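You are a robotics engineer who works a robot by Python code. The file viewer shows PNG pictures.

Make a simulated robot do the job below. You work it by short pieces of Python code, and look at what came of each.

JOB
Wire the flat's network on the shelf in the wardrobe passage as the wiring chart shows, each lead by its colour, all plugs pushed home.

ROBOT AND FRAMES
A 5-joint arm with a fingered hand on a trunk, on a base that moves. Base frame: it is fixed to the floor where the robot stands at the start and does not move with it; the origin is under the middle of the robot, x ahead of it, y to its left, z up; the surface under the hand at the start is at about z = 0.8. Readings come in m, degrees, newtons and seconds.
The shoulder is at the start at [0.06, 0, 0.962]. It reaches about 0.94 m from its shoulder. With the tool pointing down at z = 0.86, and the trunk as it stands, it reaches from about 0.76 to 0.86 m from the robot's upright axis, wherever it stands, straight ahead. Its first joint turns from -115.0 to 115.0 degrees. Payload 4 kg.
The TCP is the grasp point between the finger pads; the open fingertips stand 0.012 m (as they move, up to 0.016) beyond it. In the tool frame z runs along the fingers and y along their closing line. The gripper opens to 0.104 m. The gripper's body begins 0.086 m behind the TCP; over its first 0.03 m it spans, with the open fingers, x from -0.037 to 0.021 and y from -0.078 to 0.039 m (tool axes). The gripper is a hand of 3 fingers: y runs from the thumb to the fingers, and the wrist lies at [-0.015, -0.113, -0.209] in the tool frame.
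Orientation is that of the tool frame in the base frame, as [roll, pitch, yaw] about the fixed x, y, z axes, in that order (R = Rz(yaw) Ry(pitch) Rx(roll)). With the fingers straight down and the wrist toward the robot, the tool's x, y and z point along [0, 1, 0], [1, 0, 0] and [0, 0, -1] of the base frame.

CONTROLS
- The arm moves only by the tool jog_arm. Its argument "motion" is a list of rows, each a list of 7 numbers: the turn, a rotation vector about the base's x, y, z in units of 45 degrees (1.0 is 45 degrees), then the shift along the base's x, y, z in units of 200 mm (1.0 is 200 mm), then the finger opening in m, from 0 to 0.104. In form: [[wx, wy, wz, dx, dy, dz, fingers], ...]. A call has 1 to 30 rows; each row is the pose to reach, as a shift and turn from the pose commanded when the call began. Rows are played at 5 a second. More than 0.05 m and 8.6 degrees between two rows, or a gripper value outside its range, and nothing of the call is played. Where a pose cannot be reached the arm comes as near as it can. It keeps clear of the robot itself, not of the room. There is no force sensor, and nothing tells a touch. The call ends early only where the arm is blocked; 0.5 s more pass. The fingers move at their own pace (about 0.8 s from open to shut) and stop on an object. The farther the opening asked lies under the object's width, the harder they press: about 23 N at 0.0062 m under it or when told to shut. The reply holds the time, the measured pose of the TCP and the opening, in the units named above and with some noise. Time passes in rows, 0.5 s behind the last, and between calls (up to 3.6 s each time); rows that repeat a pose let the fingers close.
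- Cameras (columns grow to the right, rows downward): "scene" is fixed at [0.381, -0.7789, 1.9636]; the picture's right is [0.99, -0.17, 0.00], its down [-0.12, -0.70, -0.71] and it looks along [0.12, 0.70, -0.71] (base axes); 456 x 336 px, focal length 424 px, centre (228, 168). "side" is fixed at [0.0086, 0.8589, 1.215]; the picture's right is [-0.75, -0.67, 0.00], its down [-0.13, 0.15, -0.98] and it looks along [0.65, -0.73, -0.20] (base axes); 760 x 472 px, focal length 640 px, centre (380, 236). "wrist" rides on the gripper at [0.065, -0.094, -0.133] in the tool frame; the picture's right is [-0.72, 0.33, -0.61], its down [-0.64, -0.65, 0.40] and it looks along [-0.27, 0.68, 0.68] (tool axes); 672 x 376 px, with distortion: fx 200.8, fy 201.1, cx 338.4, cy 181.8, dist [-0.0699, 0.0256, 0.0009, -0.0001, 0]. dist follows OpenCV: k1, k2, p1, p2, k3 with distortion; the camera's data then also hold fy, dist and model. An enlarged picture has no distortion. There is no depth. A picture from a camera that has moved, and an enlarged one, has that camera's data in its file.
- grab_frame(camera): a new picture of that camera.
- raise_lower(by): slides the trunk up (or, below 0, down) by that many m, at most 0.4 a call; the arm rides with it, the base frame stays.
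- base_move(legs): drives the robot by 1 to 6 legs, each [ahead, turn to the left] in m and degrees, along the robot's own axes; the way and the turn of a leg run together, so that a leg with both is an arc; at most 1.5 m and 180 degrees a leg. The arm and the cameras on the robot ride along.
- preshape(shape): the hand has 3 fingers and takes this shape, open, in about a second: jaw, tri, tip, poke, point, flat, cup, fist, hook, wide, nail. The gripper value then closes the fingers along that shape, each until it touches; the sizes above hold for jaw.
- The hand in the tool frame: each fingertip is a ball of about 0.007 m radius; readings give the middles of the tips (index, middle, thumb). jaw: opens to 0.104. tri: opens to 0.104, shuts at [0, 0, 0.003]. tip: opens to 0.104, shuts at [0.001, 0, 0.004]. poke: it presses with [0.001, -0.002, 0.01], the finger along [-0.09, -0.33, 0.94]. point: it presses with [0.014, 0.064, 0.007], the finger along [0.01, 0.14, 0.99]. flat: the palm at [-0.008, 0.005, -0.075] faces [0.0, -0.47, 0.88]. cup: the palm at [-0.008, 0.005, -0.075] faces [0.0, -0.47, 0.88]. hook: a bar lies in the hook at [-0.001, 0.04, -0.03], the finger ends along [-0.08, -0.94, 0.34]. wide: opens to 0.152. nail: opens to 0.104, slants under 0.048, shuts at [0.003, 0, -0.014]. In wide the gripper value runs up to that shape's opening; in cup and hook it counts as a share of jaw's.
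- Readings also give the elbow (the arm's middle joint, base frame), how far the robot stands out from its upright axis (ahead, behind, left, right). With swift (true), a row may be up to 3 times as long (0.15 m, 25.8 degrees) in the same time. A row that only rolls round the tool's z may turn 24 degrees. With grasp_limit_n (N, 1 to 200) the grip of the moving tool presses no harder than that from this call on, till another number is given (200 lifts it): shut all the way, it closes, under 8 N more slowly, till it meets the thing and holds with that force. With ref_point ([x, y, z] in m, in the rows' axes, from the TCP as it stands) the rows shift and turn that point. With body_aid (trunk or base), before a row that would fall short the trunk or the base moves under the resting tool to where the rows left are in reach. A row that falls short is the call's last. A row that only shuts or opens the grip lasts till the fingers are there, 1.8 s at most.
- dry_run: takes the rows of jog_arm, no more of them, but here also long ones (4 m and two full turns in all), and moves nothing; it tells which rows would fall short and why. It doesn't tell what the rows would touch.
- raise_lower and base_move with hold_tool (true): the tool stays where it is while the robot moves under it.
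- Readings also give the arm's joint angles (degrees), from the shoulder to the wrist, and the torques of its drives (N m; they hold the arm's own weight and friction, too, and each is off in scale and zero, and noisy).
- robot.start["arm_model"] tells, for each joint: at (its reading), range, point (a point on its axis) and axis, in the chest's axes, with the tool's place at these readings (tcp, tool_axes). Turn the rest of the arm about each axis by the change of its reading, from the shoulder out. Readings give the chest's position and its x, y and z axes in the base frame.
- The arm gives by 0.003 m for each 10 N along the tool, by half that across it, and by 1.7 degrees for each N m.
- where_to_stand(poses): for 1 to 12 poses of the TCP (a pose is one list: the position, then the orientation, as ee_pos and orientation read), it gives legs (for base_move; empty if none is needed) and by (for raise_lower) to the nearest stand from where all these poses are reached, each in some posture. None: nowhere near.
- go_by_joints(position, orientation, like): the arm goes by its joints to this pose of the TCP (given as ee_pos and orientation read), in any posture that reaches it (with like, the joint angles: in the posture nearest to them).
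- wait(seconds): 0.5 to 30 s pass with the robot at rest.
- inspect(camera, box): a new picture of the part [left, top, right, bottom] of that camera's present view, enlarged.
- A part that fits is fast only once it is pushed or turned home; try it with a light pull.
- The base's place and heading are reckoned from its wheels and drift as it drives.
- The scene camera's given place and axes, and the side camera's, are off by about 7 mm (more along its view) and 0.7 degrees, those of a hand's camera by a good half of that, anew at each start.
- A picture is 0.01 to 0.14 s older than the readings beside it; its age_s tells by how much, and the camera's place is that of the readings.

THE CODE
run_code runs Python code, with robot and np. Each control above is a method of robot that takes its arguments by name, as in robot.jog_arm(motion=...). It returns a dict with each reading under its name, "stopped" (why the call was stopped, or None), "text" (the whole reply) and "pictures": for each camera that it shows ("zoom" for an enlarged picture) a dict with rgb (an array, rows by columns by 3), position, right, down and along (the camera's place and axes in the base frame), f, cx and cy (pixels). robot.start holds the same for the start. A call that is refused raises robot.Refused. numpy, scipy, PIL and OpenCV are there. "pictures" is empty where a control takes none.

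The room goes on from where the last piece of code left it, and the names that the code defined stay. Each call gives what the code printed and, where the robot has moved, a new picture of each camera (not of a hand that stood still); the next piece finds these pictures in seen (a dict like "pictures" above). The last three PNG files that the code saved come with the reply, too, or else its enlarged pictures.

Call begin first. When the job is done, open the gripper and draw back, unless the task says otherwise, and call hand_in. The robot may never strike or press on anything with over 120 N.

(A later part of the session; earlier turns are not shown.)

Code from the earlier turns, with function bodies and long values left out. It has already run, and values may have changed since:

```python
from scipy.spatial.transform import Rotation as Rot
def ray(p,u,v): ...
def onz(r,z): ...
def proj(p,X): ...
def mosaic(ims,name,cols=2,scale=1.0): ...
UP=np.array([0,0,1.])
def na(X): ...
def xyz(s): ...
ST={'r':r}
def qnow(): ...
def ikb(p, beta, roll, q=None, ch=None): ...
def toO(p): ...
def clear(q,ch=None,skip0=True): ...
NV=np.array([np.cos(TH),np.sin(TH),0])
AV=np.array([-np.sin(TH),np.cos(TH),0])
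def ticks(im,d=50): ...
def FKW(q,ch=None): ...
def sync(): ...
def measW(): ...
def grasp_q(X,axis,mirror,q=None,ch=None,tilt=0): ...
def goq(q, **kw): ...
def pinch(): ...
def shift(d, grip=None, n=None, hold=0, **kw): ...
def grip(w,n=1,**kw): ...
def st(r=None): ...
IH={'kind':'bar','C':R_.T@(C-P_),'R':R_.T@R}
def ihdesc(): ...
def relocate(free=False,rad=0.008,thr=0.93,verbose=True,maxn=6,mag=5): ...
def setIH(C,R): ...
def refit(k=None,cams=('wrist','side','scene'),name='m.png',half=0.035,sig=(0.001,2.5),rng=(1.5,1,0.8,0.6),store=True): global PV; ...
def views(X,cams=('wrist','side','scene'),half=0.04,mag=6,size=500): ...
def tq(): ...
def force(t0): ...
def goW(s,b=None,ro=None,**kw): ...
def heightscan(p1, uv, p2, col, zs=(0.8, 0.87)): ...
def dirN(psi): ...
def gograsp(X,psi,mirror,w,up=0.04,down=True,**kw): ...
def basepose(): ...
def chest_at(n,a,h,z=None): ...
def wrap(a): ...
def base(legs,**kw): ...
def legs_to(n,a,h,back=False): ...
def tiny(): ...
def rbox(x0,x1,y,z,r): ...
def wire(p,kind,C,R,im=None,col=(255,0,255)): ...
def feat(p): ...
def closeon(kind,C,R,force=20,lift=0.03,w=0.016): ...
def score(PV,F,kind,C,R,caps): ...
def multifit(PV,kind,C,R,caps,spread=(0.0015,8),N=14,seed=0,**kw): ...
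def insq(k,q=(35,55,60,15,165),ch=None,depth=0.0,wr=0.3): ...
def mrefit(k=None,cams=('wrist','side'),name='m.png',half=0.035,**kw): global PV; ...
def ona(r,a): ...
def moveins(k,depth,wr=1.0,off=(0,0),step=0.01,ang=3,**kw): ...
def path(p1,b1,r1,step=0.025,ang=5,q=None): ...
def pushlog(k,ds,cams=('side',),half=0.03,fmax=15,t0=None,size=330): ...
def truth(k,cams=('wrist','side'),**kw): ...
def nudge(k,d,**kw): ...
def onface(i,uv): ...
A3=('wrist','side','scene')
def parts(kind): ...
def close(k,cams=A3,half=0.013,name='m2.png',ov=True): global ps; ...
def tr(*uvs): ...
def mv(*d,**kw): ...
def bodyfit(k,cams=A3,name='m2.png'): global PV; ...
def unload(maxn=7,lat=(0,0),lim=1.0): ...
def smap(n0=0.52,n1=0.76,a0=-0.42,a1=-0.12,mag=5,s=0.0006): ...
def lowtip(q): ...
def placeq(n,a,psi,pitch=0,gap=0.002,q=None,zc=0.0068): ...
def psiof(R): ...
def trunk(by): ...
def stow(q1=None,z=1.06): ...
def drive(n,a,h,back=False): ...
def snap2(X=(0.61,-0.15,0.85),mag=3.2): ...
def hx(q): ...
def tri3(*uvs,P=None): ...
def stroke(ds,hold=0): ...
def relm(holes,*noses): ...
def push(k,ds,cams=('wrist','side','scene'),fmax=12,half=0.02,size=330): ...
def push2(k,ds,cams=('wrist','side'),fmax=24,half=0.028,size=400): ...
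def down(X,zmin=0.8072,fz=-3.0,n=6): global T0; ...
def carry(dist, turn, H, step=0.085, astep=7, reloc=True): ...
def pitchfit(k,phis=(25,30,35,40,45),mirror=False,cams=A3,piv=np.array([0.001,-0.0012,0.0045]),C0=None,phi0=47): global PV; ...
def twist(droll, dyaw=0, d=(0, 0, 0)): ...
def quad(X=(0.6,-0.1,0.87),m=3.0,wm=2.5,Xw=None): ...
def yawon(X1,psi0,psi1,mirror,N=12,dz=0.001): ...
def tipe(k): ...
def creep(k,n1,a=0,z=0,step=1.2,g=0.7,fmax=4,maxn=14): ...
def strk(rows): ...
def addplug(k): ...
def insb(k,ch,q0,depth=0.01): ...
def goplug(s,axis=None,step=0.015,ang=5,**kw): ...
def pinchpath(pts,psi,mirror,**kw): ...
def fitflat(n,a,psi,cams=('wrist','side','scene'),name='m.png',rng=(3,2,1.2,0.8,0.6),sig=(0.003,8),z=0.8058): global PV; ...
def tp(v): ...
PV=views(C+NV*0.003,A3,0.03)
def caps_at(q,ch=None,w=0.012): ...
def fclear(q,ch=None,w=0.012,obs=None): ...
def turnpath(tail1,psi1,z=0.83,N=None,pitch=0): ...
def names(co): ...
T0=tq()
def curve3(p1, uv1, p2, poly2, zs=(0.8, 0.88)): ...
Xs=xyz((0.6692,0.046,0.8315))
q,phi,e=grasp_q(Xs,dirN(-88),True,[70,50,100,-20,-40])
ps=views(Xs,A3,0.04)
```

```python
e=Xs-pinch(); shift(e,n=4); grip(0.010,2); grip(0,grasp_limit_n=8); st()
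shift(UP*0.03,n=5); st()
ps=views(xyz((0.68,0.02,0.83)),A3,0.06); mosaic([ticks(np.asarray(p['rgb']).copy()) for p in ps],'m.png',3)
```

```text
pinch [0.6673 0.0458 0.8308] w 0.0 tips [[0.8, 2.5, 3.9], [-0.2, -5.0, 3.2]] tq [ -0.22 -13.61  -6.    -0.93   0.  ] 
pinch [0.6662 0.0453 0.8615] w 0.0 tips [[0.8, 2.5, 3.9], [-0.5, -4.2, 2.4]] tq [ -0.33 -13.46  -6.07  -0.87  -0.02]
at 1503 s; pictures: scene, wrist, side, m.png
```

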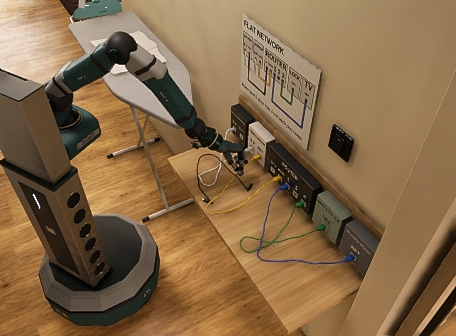

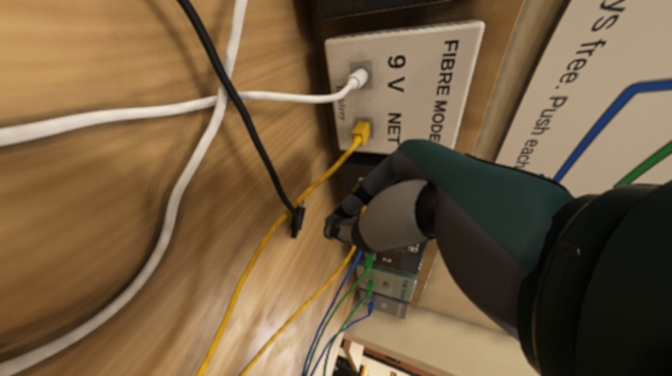

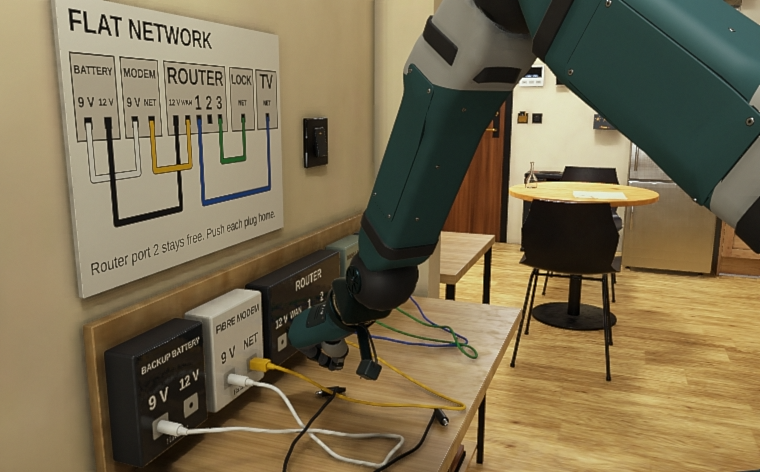

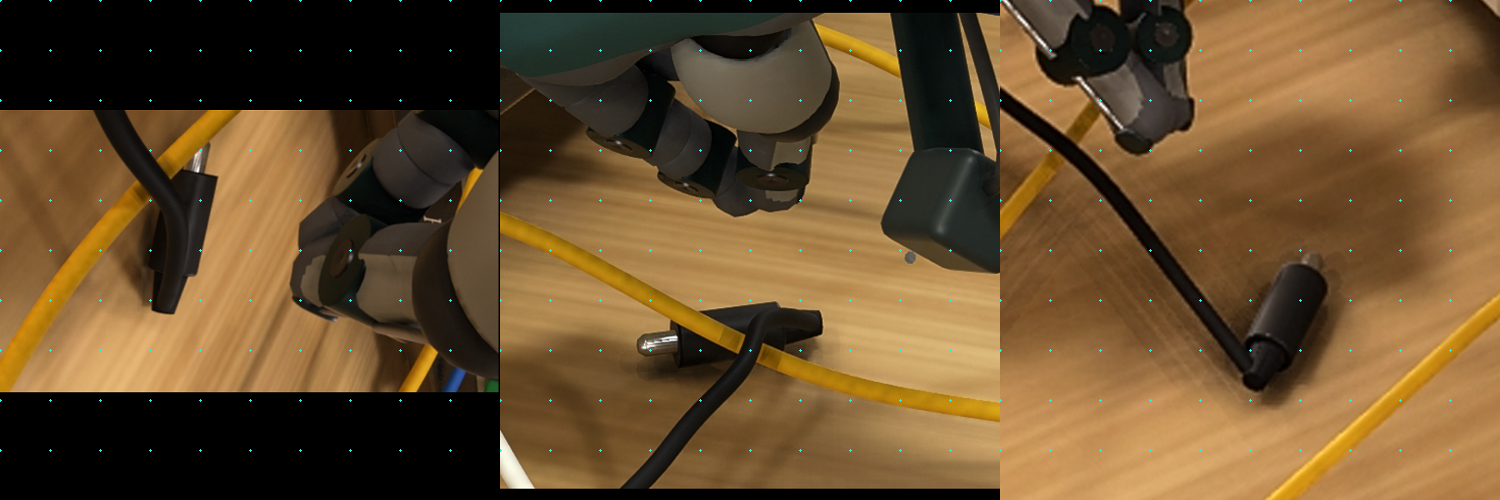

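```python
def edge_search(E,ed,n1,n2,phi,mirror,ch=None,top=6):
    # E point on the edge, ed its direction, n1,n2 outward face normals
    f=np.radians(phi); ax_t=np.array([np.cos(f)*(-1 if mirror else 1),0,np.sin(f)]); p_t=np.array([-np.sin(f)*(-1 if mirror else 1),0,np.cos(f)])
    res=[]; qg=qnow()
    for b in range(10,131,6):
        for ro in range(-170,171,10):
            q,e=ikb(toO(E+(n1+n2)*0.007),b,ro,qg,ch)
            if e>1e-3 or abs(q[3])>112: continue
            P_,R_=FKW(q,ch); ax=R_@ax_t; p=R_@p_t; c=np.cross(ax,ed); 
            if np.linalg.norm(c)<0.05: continue
            c/=np.linalg.norm(c); c*=np.sign(c@(n1+n2))
            t=np.degrees(np.arctan2(c@n2,c@n1)); dev=np.degrees(np.arccos(np.clip(-c@p,-1,1)))
            if not 15<t<75 or dev>20: continue
            Pc=E+c*0.0064; Pt=Pc-R_@np.array([0.001,0,0.003])
            def dist(X): a_,b_=(X-E)@n1,(X-E)@n2; return np.hypot(a_,b_) if a_>0 and b_>0 else max(a_,b_)
            L=[((0.001,0.012,0.003),0.0095),((0.001,-0.012,0.002),0.0095),((0.002,0.022,-0.009),0.0105),((0.001,-0.023,-0.015),0.012),((0.004,0.031,-0.034),0.011),((-0.015,0.033,-0.032),0.011),((-0.012,0.004,-0.032),0.01),((0.002,-0.033,-0.05),0.017),((0.007,0.032,-0.085),0.013),((-0.015,0.032,-0.085),0.013),((0.065,-0.094,-0.133),0.025)]
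            cl=min(dist(Pt+R_@np.array(v))-r for v,r in L)
            res.append((round(cl*1000-dev*0.05,1),b,ro,round(t),round(dev),round(np.degrees(np.arccos(abs(ax@ed)))),np.round(na(ax),2).tolist(),q.round(0).tolist()))
    res.sort(reverse=True); return res[:top]
for nm,E in (('router top',(0.7756,-0.02,0.95)),('shelf front',(0.487,0.10,0.799)),('shelf front',(0.487,-0.08,0.799))):
    for phi in (42,):
        print(nm,E,phi)
        for r_ in edge_search(xyz(E),AV,UP,-NV,phi,False): print('  ',r_)
```

```text
router top (0.7756, -0.02, 0.95) 42
   (np.float64(1.0), 76, -170, 67, 4, 30, [-0.19, -0.87, -0.45], [69.0, 71.0, 27.0, 68.0, -170.0])
   (np.float64(0.4), 70, -170, 69, 1, 26, [-0.16, -0.9, -0.41], [69.0, 62.0, 46.0, 52.0, -170.0])
   (np.float64(-0.4), 64, -170, 71, 3, 23, [-0.13, -0.92, -0.36], [69.0, 57.0, 57.0, 40.0, -170.0])
   (np.float64(-1.1), 76, -160, 57, 10, 36, [-0.32, -0.81, -0.49], [68.0, 74.0, 21.0, 71.0, -160.0])
   (np.float64(-1.4), 58, -170, 73, 6, 19, [-0.1, -0.95, -0.31], [69.0, 54.0, 65.0, 29.0, -170.0])
   (np.float64(-2.0), 70, -160, 59, 14, 32, [-0.28, -0.84, -0.46], [68.0, 63.0, 43.0, 54.0, -160.0])
shelf front (0.487, 0.1, 0.799) 42
   (np.float64(0.8), 100, -170, 50, 4, 49, [-0.49, -0.66, -0.57], [79.0, 46.0, 100.0, 43.0, -170.0])
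   (np.float64(0.8), 94, -170, 51, 0, 45, [-0.45, -0.7, -0.55], [79.0, 44.0, 106.0, 34.0, -170.0])
   (np.float64(0.2), 88, -170, 52, 4, 42, [-0.41, -0.75, -0.52], [79.0, 42.0, 111.0, 25.0, -170.0])
   (np.float64(-0.2), 52, 170, 73, 1, 6, [-0.03, -0.99, -0.1], [80.0, 46.0, 133.0, -37.0, 170.0])
   (np.float64(-0.3), 106, -170, 48, 8, 52, [-0.53, -0.61, -0.59], [79.0, 49.0, 94.0, 52.0, -170.0])
   (np.float64(-0.5), 112, -160, 39, 2, 60, [-0.68, -0.5, -0.54], [78.0, 53.0, 87.0, 62.0, -160.0])
shelf front (0.487, -0.08, 0.799) 42
   (np.float64(1.8), 76, 160, 70, 13, 23, [-0.13, -0.92, -0.36], [91.0, 54.0, 88.0, 24.0, 160.0])
   (np.float64(1.8), 70, 160, 68, 8, 18, [-0.11, -0.95, -0.29], [91.0, 53.0, 93.0, 14.0, 160.0])
   (np.float64(1.7), 88, 170, 59, 6, 37, [-0.31, -0.8, -0.52], [91.0, 59.0, 75.0, 45.0, 170.0])
   (np.float64(1.5), 64, 160, 63, 0, 13, [-0.1, -0.97, -0.2], [91.0, 52.0, 98.0, 4.0, 160.0])
   (np.float64(1.4), 82, 170, 58, 1, 32, [-0.28, -0.84, -0.46], [91.0, 56.0, 82.0, 34.0, 170.0])
   (np.float64(1.2), 28, 120, 53, 1, 38, [0.37, -0.79, 0.5], [94.0, 63.0, 107.0, -52.0, 120.0])
at 1503 s; pictures: none, as the robot has not moved
```

```python
grip(0.021,2); shift(UP*0.04,n=4)
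goW((0.66,0.02,0.90),52,10,ang=6)
relocate(thr=0.86)
C,R=fitflat(0.692,0.008,33,rng=(5,4,3,2,1.2,0.8,0.6),sig=(0.005,10))
```

```text
reloc ['R12', 'R2'] d(n,a,z) mm [ 0.7 -0.1 -0. ] rot [ 0.02  0.   -0.02] res mm 0.02
n,a,z [0.6941 0.0028 0.8007] psi 24.5 pitch -0.0 roll 0.0
at 1511 s; pictures: scene, wrist, side, m.png
```

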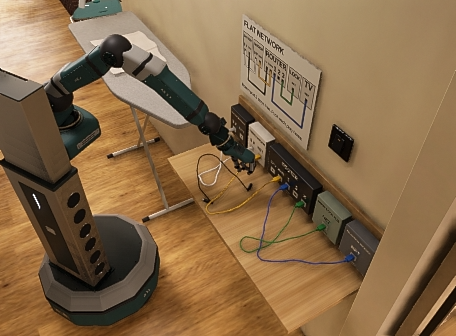

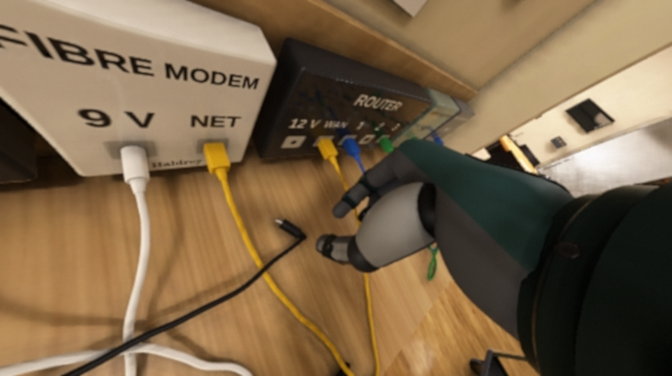

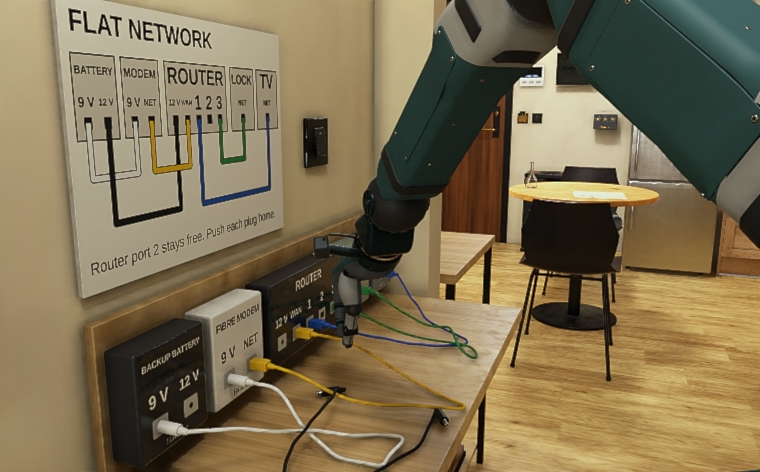

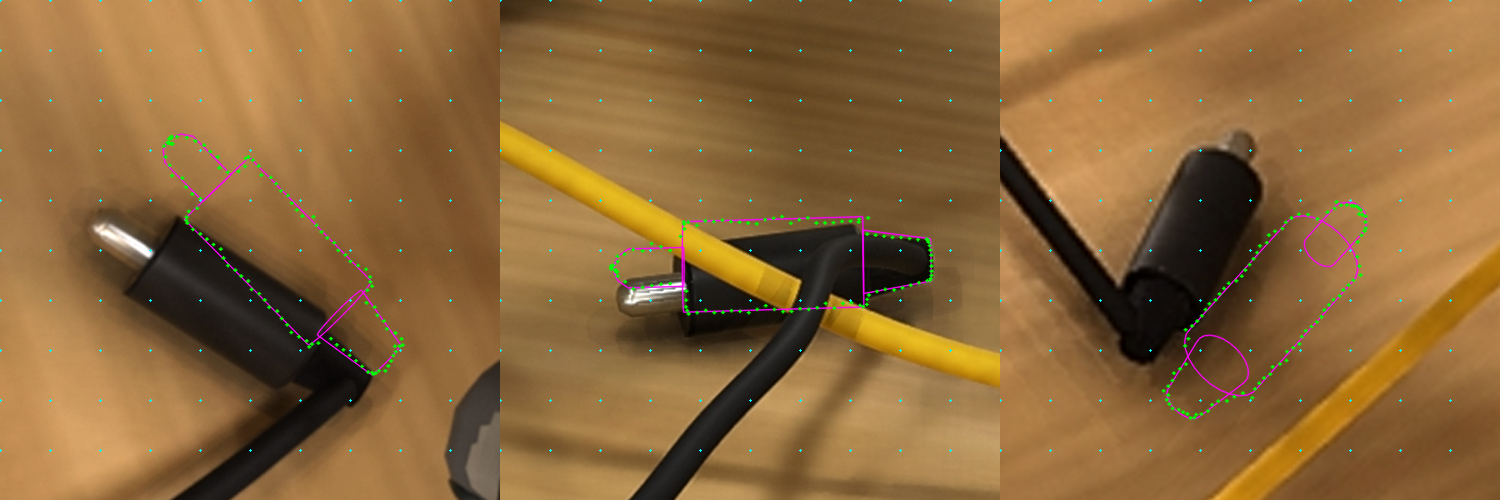

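```python
a_=tri3((95,228),(118,300),(240,135),P=PV); b_=tri3((360,388),(430,262),(140,345),P=PV); print(a_,b_)
c0=(a_[0]*25+b_[0]*23)/48; ps0=np.degrees(np.arctan2(*(a_[0]-b_[0])[[1,0]]))
C,R=fitflat(c0[0],c0[1],ps0)
for psi in (ps0-10,ps0,):
    q,phi,e=grasp_q(C+UP*0.002,dirN(psi),False); print(psi,q.round(1),round(phi,1),round(e,2),clear(q))
```

```text
(array([0.7052, 0.0298, 0.8054]), array([0.8, 0.4, 0.4])) (array([0.6704, 0.0018, 0.8052]), array([0.2, 0.9, 0.8]))
n,a,z [0.6884 0.0157 0.8047] psi 38.4 pitch -0.0 roll -0.0
28.820075750816848 [74.5 58.1 81.6  1.4 21.3] 13.3 0.0 (np.float64(0.0351), 'h1', 'shelf')
38.82007575081685 [74.  58.6 79.   5.   9.3] 5.7 0.0 (np.float64(0.0289), 'h4', 'pRW')
at 1511 s; pictures: m.png
```

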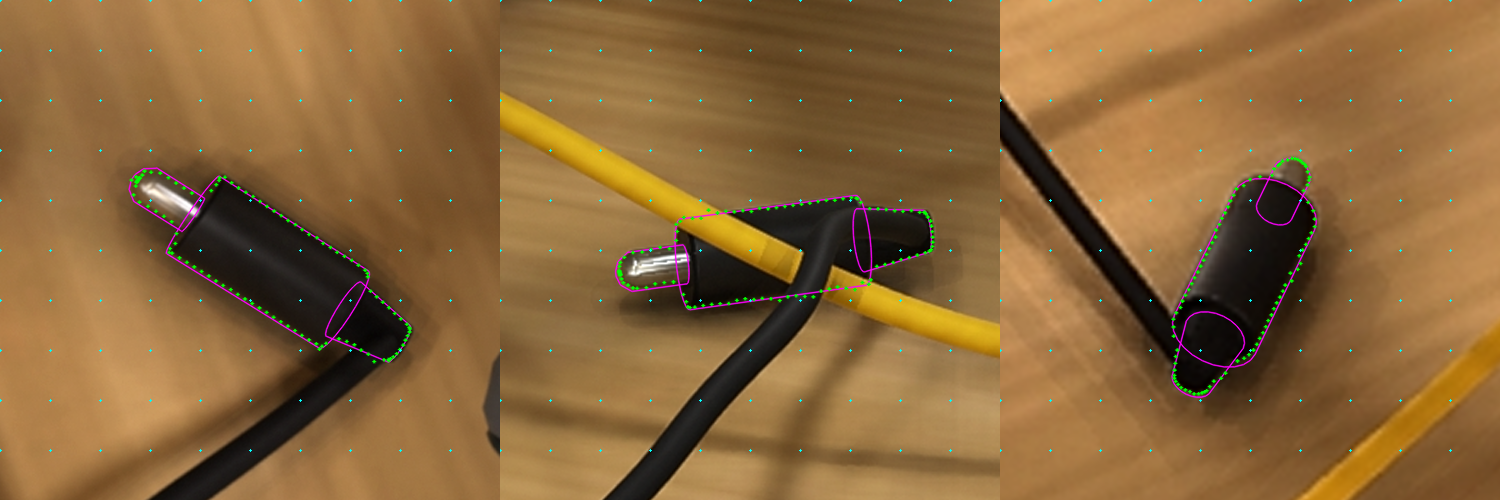

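```python
X=C.copy(); X[2]=0.807
gograsp(X,38,False,0.019)
down(X,zmin=0.8060,fz=-2.5,n=7)
IH['kind']='bar'; setIH(C,R)
grip(0.015,2); grip(0,grasp_limit_n=5); st()
for i in range(2):
    shift(-UP*0.001); print(np.round(na(pinch()),4),np.round(force(T0),1))
    if force(T0)[2]<-5: break
grip(0,grasp_limit_n=11); st()
shift(UP*0.012,n=4); shift(UP*0.025,n=4); st()
refit(sig=(0.002,4),rng=(2,1.2,0.8,0.6))
```

```text
q [74.  58.5 79.2  4.9 10.3] phi 6.3 err 0.00 (np.float64(0.0295), 'h4', 'pRW')
[0.6875 0.0168 0.8111] [-0.8  0.2  0.7]
[0.6881 0.0148 0.8095] [-0.4  1.   0.6]
[0.6896 0.0162 0.8085] [0.2 0.4 0.1]
[0.6868 0.0167 0.8065] [ 0.3 -0.2 -0.1]
[0.6883 0.0153 0.8073] [ 0.   0.1 -1.4]
[0.6883 0.0152 0.8073] [ 0.  -0.7 -3.4]
n,a,z [0.6884 0.0157 0.8047] psi 38.4 pitch -0.0 roll -0.0 | in hand: C [ 0.1 -0.3  7.1] phi 6.3 skew -0.5
pinch [0.6878 0.0155 0.8063] w 0.016 tips [[1.4, 11.6, 2.5], [-0.1, -13.5, 2.4]] tq [  0.23 -14.08  -6.36  -0.59  -0.06] 
[0.688  0.0159 0.8062] [-0.2 -1.4 -5.4]
pinch [0.6878 0.0161 0.8062] w 0.0157 tips [[1.4, 9.5, 2.9], [0.1, -11.3, 2.2]] tq [  0.04 -12.72  -5.3   -0.37  -0.05] 
pinch [0.6881 0.0163 0.8398] w 0.0146 tips [[1.4, 9.5, 2.9], [0.1, -11.3, 2.2]] tq [  0.06 -15.29  -8.07  -0.7   -0.03] 
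n,a,z [0.6877 0.0166 0.839 ] psi 42.1 pitch 0.0 roll -4.4 | in hand: C [-0.3 -0.5  5.3] phi 6.3 skew -4.2
at 1523 s; pictures: scene, wrist, side, m.png
```

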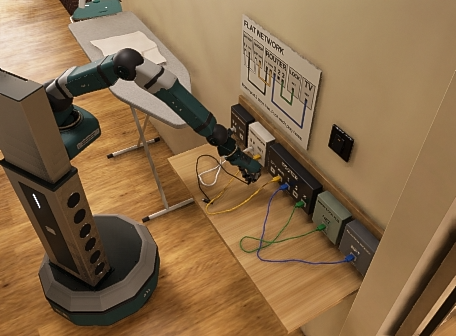

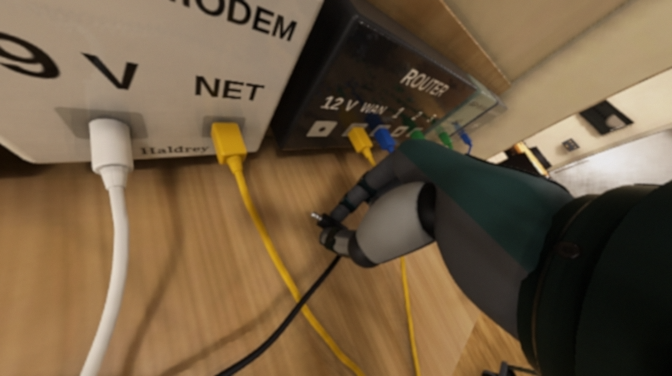

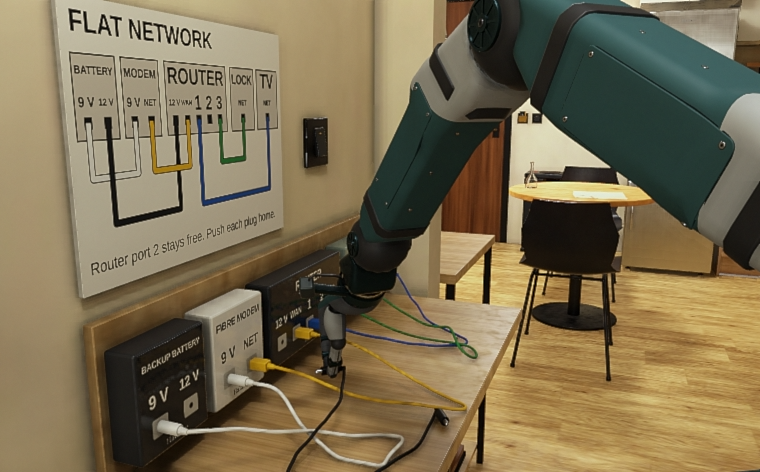

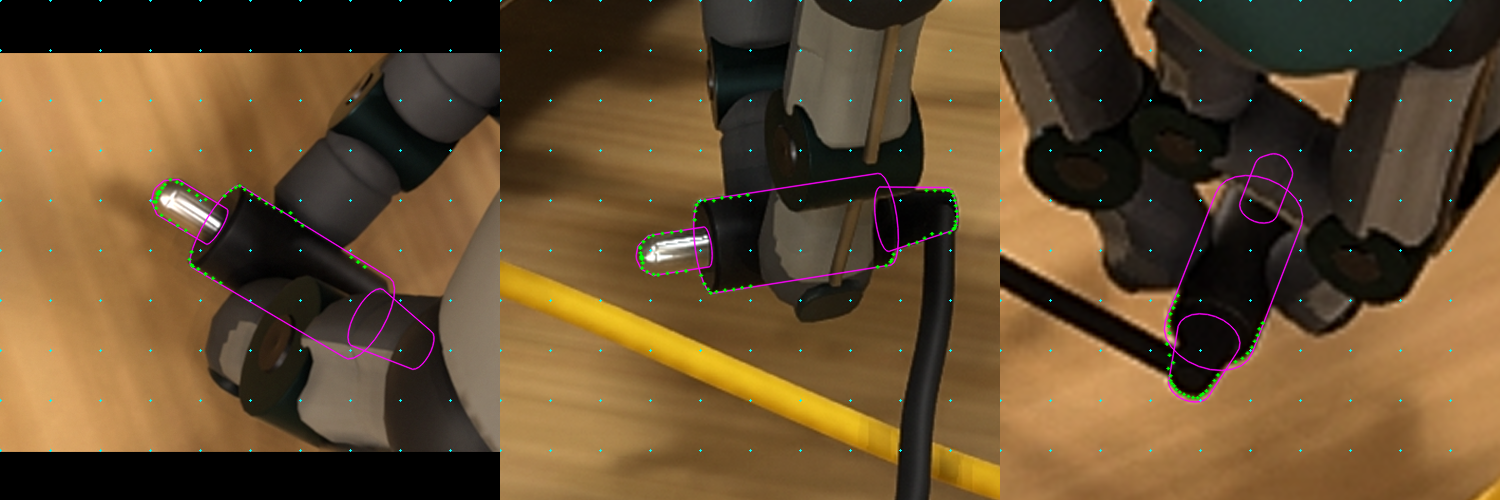

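```python
def perp():
    ft=np.array(ST['r']['fingertips']); m=(ft[0]+ft[2])/2; a=IH['R'][:,0]; d=IH['C']-m; al=d@a; d=d-al*a; d[1]=0
    print('offset mm %.1f, centre ahead of tips %.1f'%(np.linalg.norm(d)*1000*np.sign(d[2]),al*1000))
perp()
X=xyz((0.685,0.016,0.8075)); shift(X+UP*0.004-pinch(),n=5); T0=tq(); shift(X-pinch(),n=2); st(); print(force(T0))
grip(0,grasp_limit_n=6)
yawon(X,38,20,False,N=8,dz=0.0); print(force(T0))
refit(sig=(0.002,10),rng=(3,2,1.2,0.8,0.6)); perp()
```

```text
offset mm 2.8, centre ahead of tips -0.7
pinch [0.6837 0.0156 0.8094] w 0.0146 tips [[1.4, 9.5, 2.9], [0.1, -11.3, 2.2]] tq [ -0.15 -15.18  -7.29  -0.86  -0.02] 
[ 0.8511  0.4543 -0.1663]
end q [75.1 57.  85.9 -4.4 32. ] phi 20.6 (np.float64(0.0337), 'h3', 'shelf')
pinch [0.6859 0.0168 0.8084] w 0.0142 tips [[1.1, 10.8, 3.1], [0.4, -13.8, 1.8]] tq [ -0.52 -14.37  -7.47  -0.79  -0.01] 
[ 2.1967 -0.0613 -1.9473]
n,a,z [0.6847 0.0172 0.8065] psi 20.8 pitch -8.9 roll -17.4 | in hand: C [-1.6 -0.8  5.9] phi 11.9 skew -1.0
offset mm 3.9, centre ahead of tips -1.6
at 1528 s; pictures: scene, wrist, side, m.png
```

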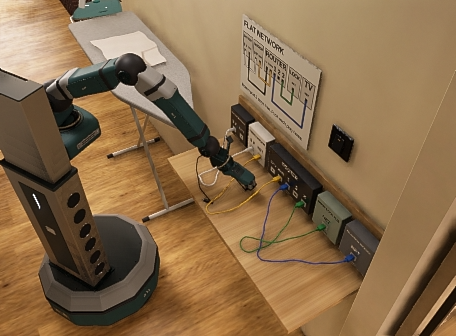

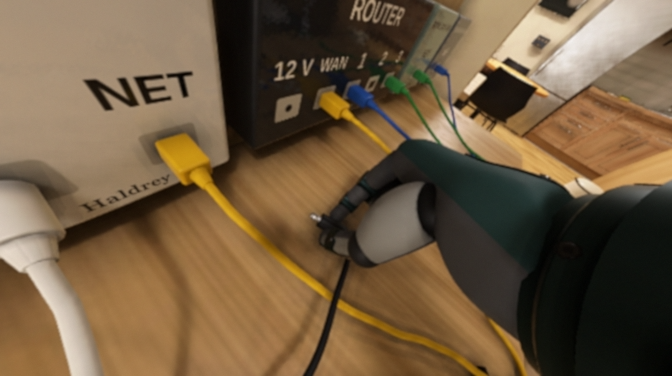

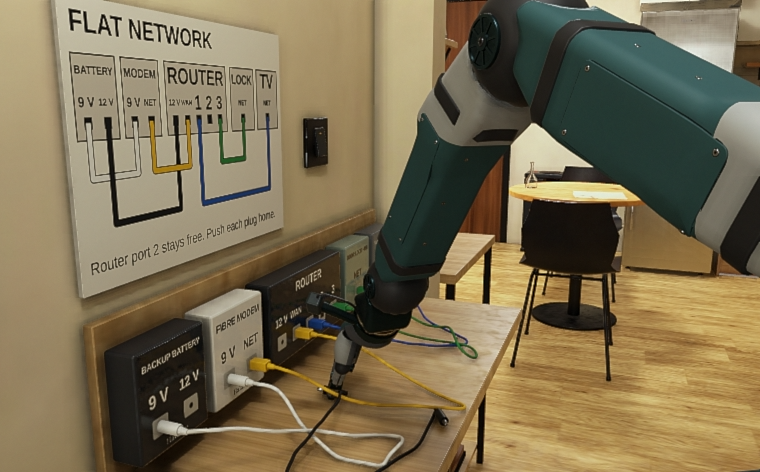

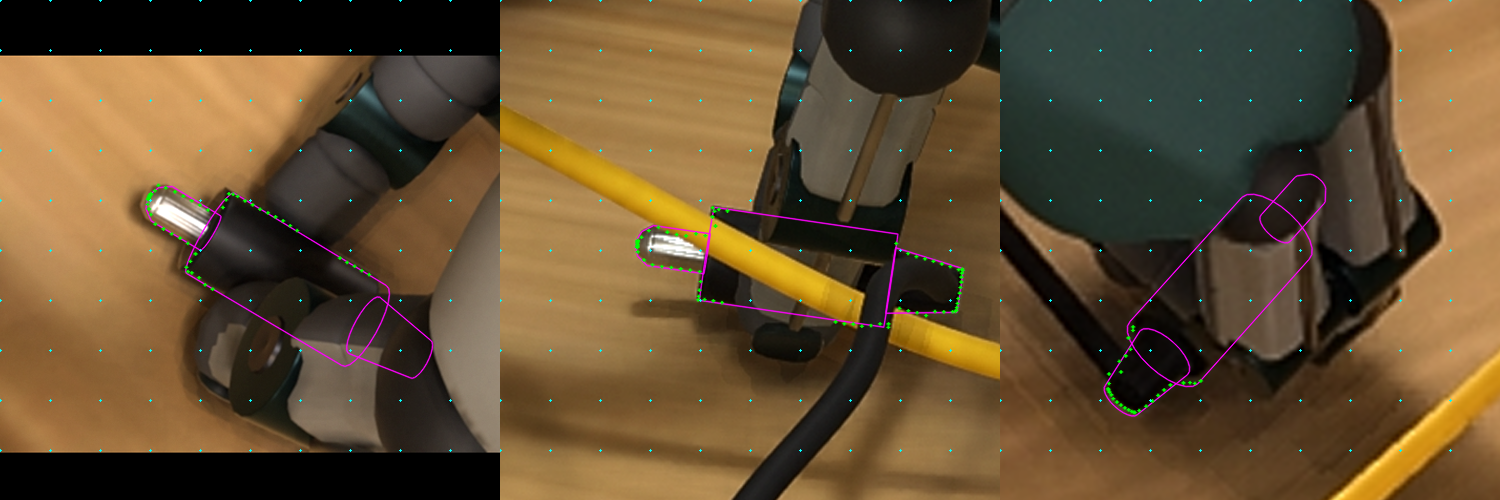

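```python
for psi in (6,3,1,-1):
    q,phi,e=grasp_q(X,dirN(psi),False); print(psi,round(phi,1),clear(q))
yawon(X,20,1,False,N=14,dz=-0.0003); print(force(T0))
grip(0,grasp_limit_n=11); shift(UP*0.01,n=3); shift(UP*0.03,n=3); st()
IH['R']=Rot.from_rotvec([0,-np.radians(25),0]).as_matrix()@IH['R']; print(ihdesc())
refit(sig=(0.002,12),rng=(4,3,2,1.2,0.8,0.6)); perp()
```

```text
6 36.8 (np.float64(0.0224), 'h3', 'shelf')
3 41.6 (np.float64(0.019), 'h3', 'shelf')
1 45.4 (np.float64(0.0163), 'h3', 'shelf')
-1 49.7 (np.float64(0.0131), 'h3', 'shelf')
end q [ 75.8  59.   95.9 -30.7  59.3] phi 45.4 (np.float64(0.0169), 'h3', 'shelf')
pinch [0.6828 0.0164 0.8091] w 0.0142 tips [[0.7, 12.1, 2.9], [0.7, -11.7, 1.6]] tq [ -0.41 -13.08  -3.93  -0.51  -0.05] 
[-3.5872  4.897   1.6744]
pinch [0.6843 0.0152 0.8472] w 0.0121 tips [[0.9, 10.6, 3.0], [0.4, -10.5, 2.3]] tq [ -0.23 -14.39  -5.66  -0.99  -0.02] 
in hand: C [-1.6 -0.8  5.9] phi 36.9 skew -1.0
n,a,z [0.6842 0.0153 0.8453] psi 5.5 pitch -19.6 roll -46.9 | in hand: C [-1.3 -0.1  5.8] phi 25.4 skew -4.2
offset mm 3.7, centre ahead of tips -0.4
at 1533 s; pictures: scene, wrist, side, m.png
```

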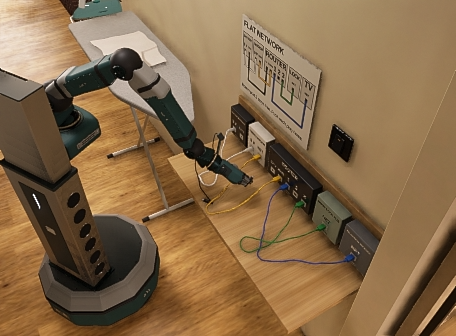

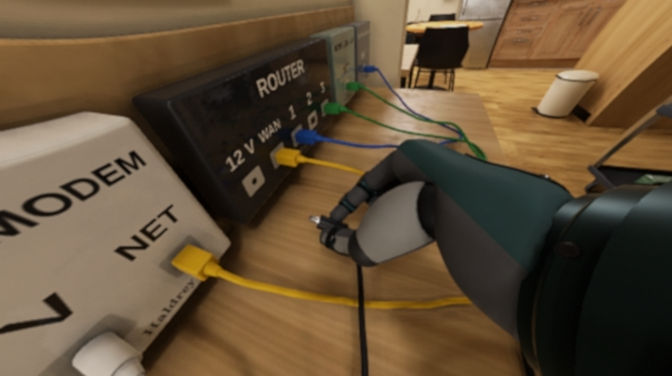

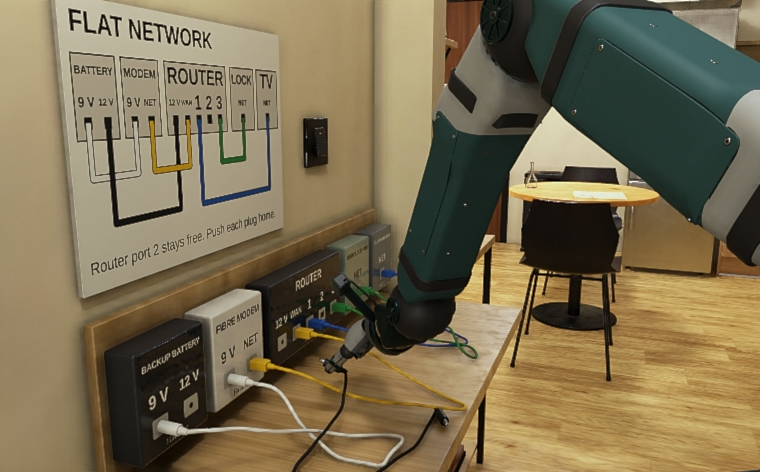

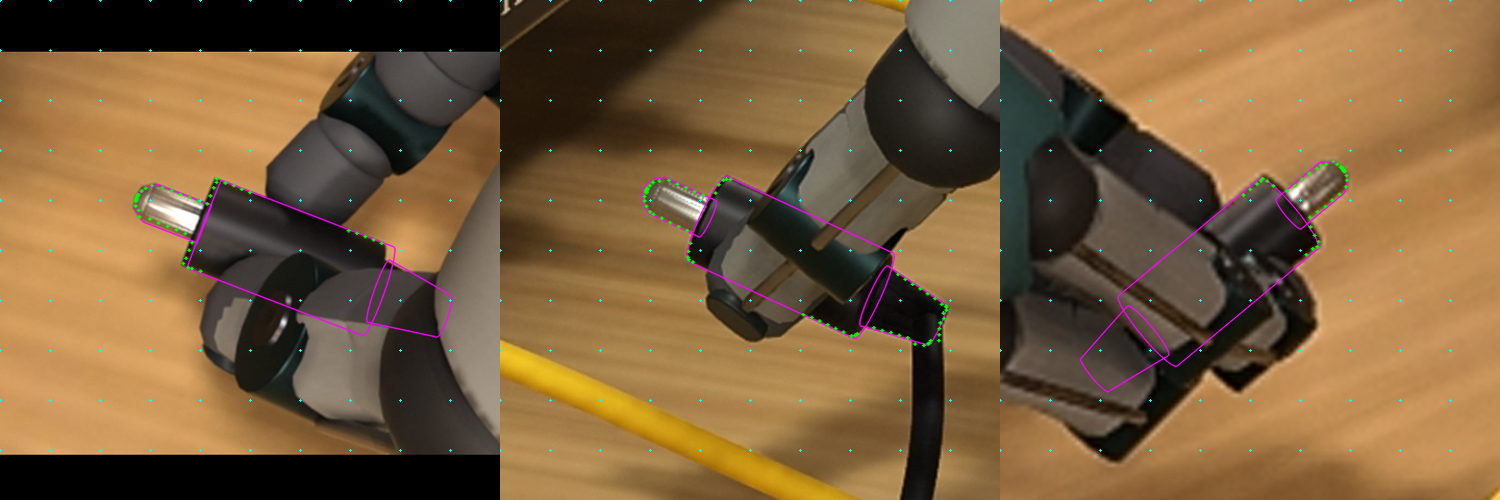

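```python
for nb,ab in ((0.122,0.449),(0.165,0.474),(0.208,0.499),(0.24,0.518)):
    ch=chest_at(nb,ab,30.3)
    for dep in (0.0055,0.01):
        q,e=insb('R12',ch,[72,60,70,12,63],dep); R_=FKW(q,ch)[1]
        print(nb,ab,dep,q.round(0),'e %.1f'%e,'z',np.round(na(R_[:,2]),2),fclear(q,ch,0.012),clear(q,ch))
```

```text
0.122 0.449 0.0055 [73. 67. 49. 40. 64.] e 0.0 z [ 0.43  0.34 -0.84] {'pRW': (-2.8, 'i2'), 'dev': (8.7, 't1')} (np.float64(0.0039), 'h1', 'pRW')
0.122 0.449 0.01 [73. 68. 47. 41. 64.] e 0.0 z [ 0.43  0.34 -0.84] {'pRW': (-2.9, 'i2'), 'dev': (4.2, 't1')} (np.float64(0.0038), 'h1', 'pRW')
0.165 0.474 0.0055 [76. 63. 58. 34. 60.] e 0.0 z [ 0.43  0.31 -0.85] {'pRW': (-1.6, 'i2'), 'dev': (8.7, 't1')} (np.float64(0.0055), 'h1', 'pRW')
0.165 0.474 0.01 [76. 63. 57. 35. 60.] e 0.0 z [ 0.43  0.31 -0.85] {'pRW': (-1.7, 'i2'), 'dev': (4.2, 't1')} (np.float64(0.0054), 'h1', 'pRW')
0.208 0.499 0.0055 [80. 59. 65. 28. 56.] e 0.0 z [ 0.43  0.27 -0.86] {'pRW': (-0.0, 'i2'), 'dev': (8.7, 't1')} (np.float64(0.0075), 'h1', 'pRW')
0.208 0.499 0.01 [80. 60. 64. 29. 56.] e 0.0 z [ 0.43  0.27 -0.86] {'pRW': (-0.1, 'i2'), 'dev': (4.2, 't1')} (np.float64(0.0073), 'h1', 'pRW')
0.24 0.518 0.0055 [83. 57. 70. 24. 53.] e 0.0 z [ 0.43  0.23 -0.87] {'pRW': (1.4, 'i2'), 'dev': (8.7, 't1')} (np.float64(0.0092), 'h1', 'pRW')
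0.24 0.518 0.01 [83. 58. 68. 24. 53.] e 0.0 z [ 0.43  0.23 -0.87] {'pRW': (1.3, 'i2'), 'dev': (4.2, 't1')} (np.float64(0.009), 'h1', 'pRW')
at 1533 s; pictures: none, as the robot has not moved
```

```python
X=xyz((0.685,0.016,0.8075))
for psi in (-2,-3,-4):
    q,phi,e=grasp_q(X,dirN(psi),False); print(psi,round(phi,1),clear(q))
q,phi,e=grasp_q(X+UP*0.016,dirN(-2.8),False); goq(q,step=0.01); sync()
grip(0,grasp_limit_n=5); T0=tq()
shift(X+UP*0.003-pinch(),n=6); print(np.round(na(pinch()),4),np.round(force(T0),1))
for i in range(4):
    e=X-pinch(); e[2]=0; shift(-UP*0.0011+0.3*e); F=force(T0); print(np.round(na(pinch()),4),np.round(F,1))
    if F[2]<-3.5 or pinch()[2]<0.8068: break
grip(0,grasp_limit_n=11); st(); shift(UP*0.012,n=3); shift(UP*0.03,n=3); st()
IH['R']=Rot.from_rotvec([0,-np.radians(12),0]).as_matrix()@IH['R']
refit(sig=(0.002,12),rng=(4,3,2,1.2,0.8,0.6)); perp()
```

```text
-2 52.1 (np.float64(0.0116), 'h3', 'shelf')
-3 54.8 (np.float64(0.0095), 'h3', 'shelf')
-4 57.9 (np.float64(0.0072), 'h3', 'shelf')
[0.6845 0.0175 0.8117] [-0.  -1.1 -1.6]
[0.6841 0.0173 0.8105] [-2.3  1.6  0.2]
[0.6846 0.0167 0.8098] [-1.7  1.7 -0.6]
[0.6847 0.0167 0.8093] [-2.9  1.5 -1. ]
[0.6841 0.0156 0.8077] [-2.8  1.7  0.1]
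pinch [0.6839 0.0156 0.8077] w 0.0102 tips [[1.2, 10.8, 4.2], [0.6, -10.7, 2.2]] tq [ -0.04 -13.69  -4.8   -0.79  -0.11] 
pinch [0.6871 0.0145 0.8505] w 0.0092 tips [[1.5, 11.6, 3.6], [0.6, -10.7, 2.2]] tq [ -0.49 -13.7   -5.71  -1.16  -0.02] 
n,a,z [0.6875 0.0148 0.8469] psi 4.3 pitch -9.7 roll -59.5 | in hand: C [-2.7 -0.3  6.9] phi 44.7 skew -7.0
offset mm 5.5, centre ahead of tips 0.3
at 1541 s; pictures: scene, wrist, side, m.png
```

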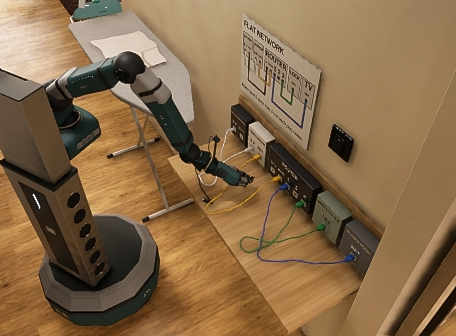

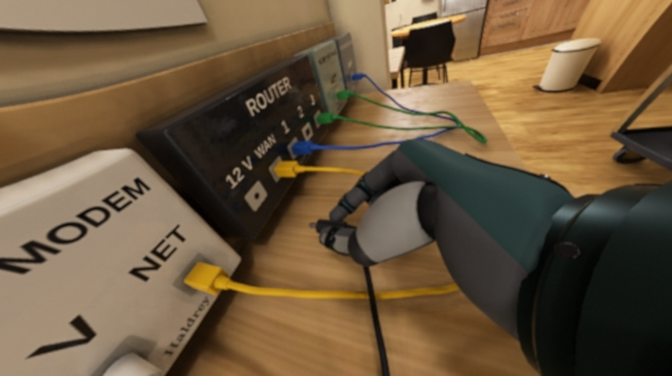

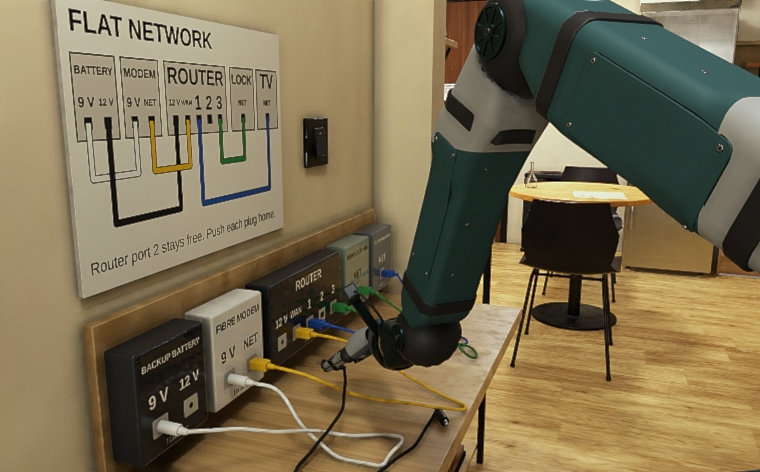

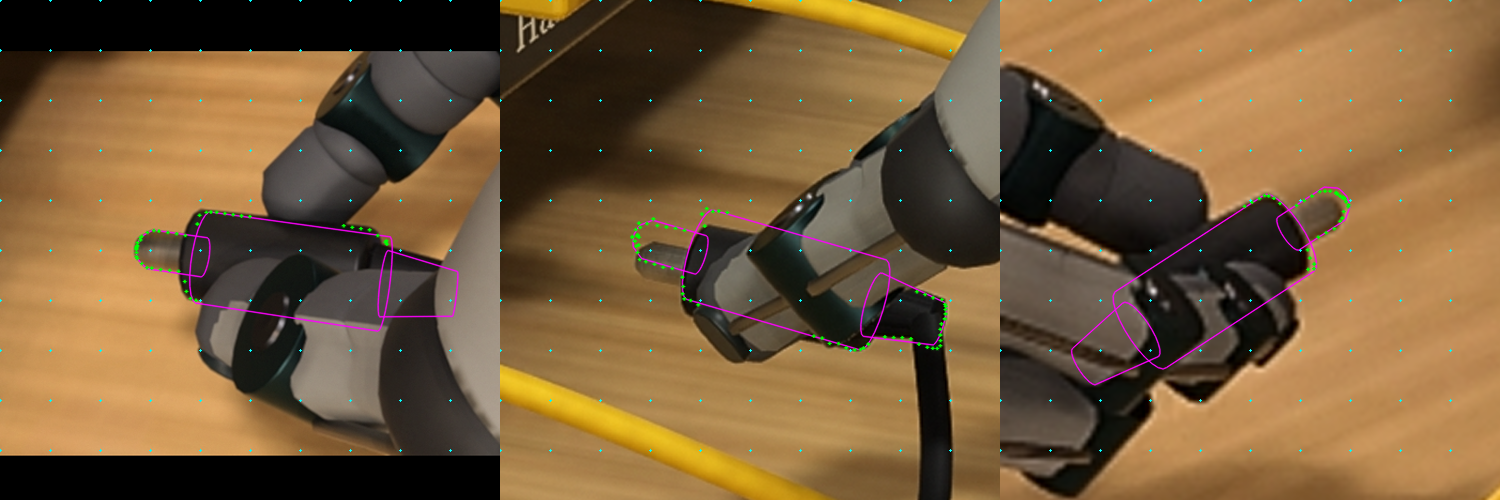

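```python
X=xyz((0.683,0.016,0.8085))
q,phi,e=grasp_q(X+UP*0.012,dirN(-2),False); goq(q,step=0.01); sync(); T0=tq()
shift(X-pinch(),n=4); print(np.round(na(pinch()),4),np.round(force(T0),1))
grip(0,grasp_limit_n=3); grip(0.016,4); grip(0.021,2); st()
Rz=measW()[1][:,2]; shift(-Rz*0.015+UP*0.015,n=4); shift(UP*0.06,n=4)
goW((0.58,0.05,0.97),50,30)
base([(0.10,0)])
relocate(thr=0.86,free=True,rad=0.02,mag=3.5); relocate(thr=0.86); print(basepose())
```

```text
[0.6823 0.0165 0.8071] [0.3 0.5 0.2]
pinch [0.6824 0.0167 0.8076] w 0.0218 tips [[2.0, 17.0, 4.2], [0.1, -18.9, 3.0]] tq [  0.01 -13.69  -4.75  -0.83  -0.11] 
base [ 0.21   0.502 30.006] dt 1.4  []
reloc ['B12', 'R12', 'R2'] d(n,a,z) mm [ 0.3  1.1 -0.4] rot [0.02 0.02 0.04] res mm 0.03
reloc ['B12', 'R12', 'R2'] d(n,a,z) mm [ 0.  0. -0.] rot [-0.02 -0.01  0.  ] res mm 0.07
[ 0.2103  0.5026 30.0436]
at 1554 s; pictures: scene, wrist, side, 4643_zoom.png, 4644_zoom.png, 4645_zoom.png
```

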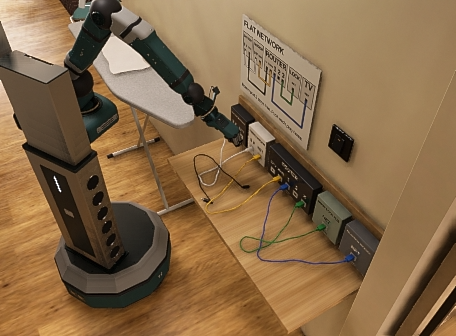

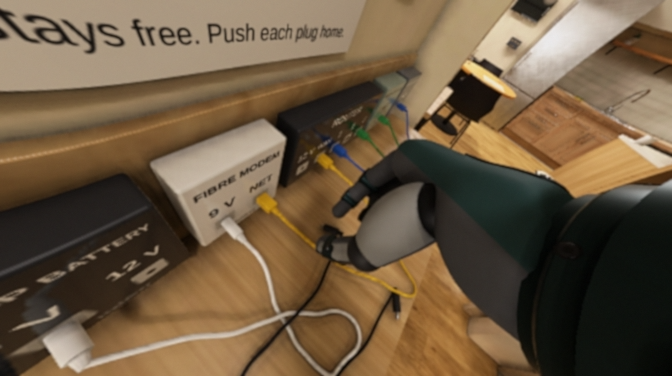

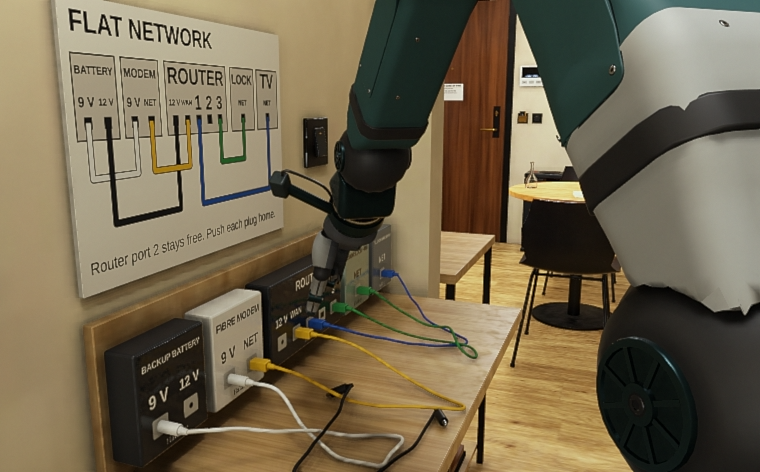

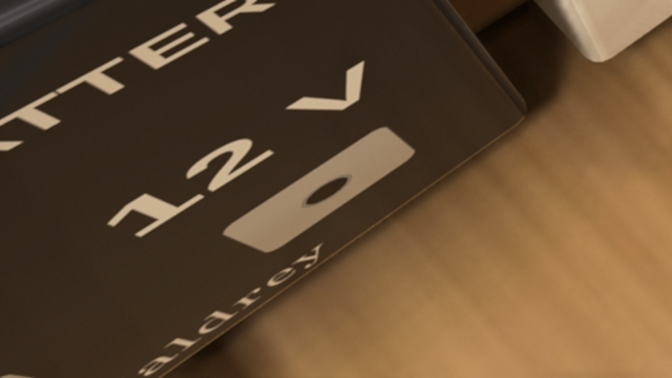

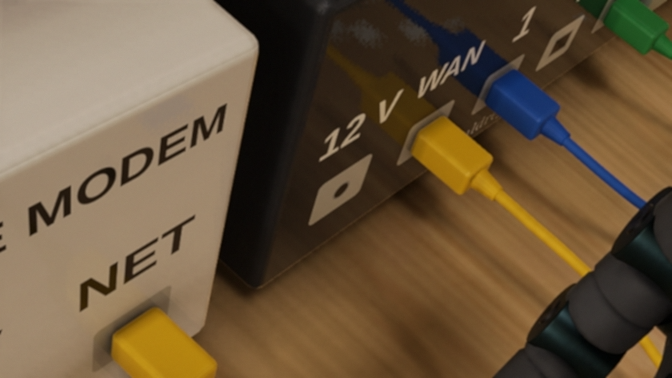

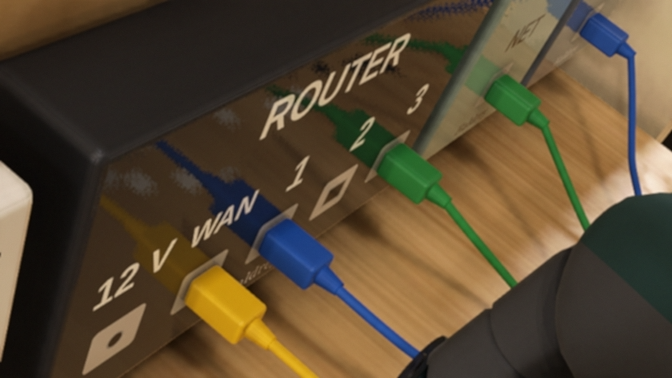

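```python
goW((0.65,0.02,0.90),50,15,ang=6)
ps=views(xyz((0.68,0.015,0.806)),A3,0.05); mosaic([ticks(np.asarray(p['rgb']).copy()) for p in ps],'m.png',3)
```

```text
at 1555 s; pictures: scene, wrist, side, m.png
```

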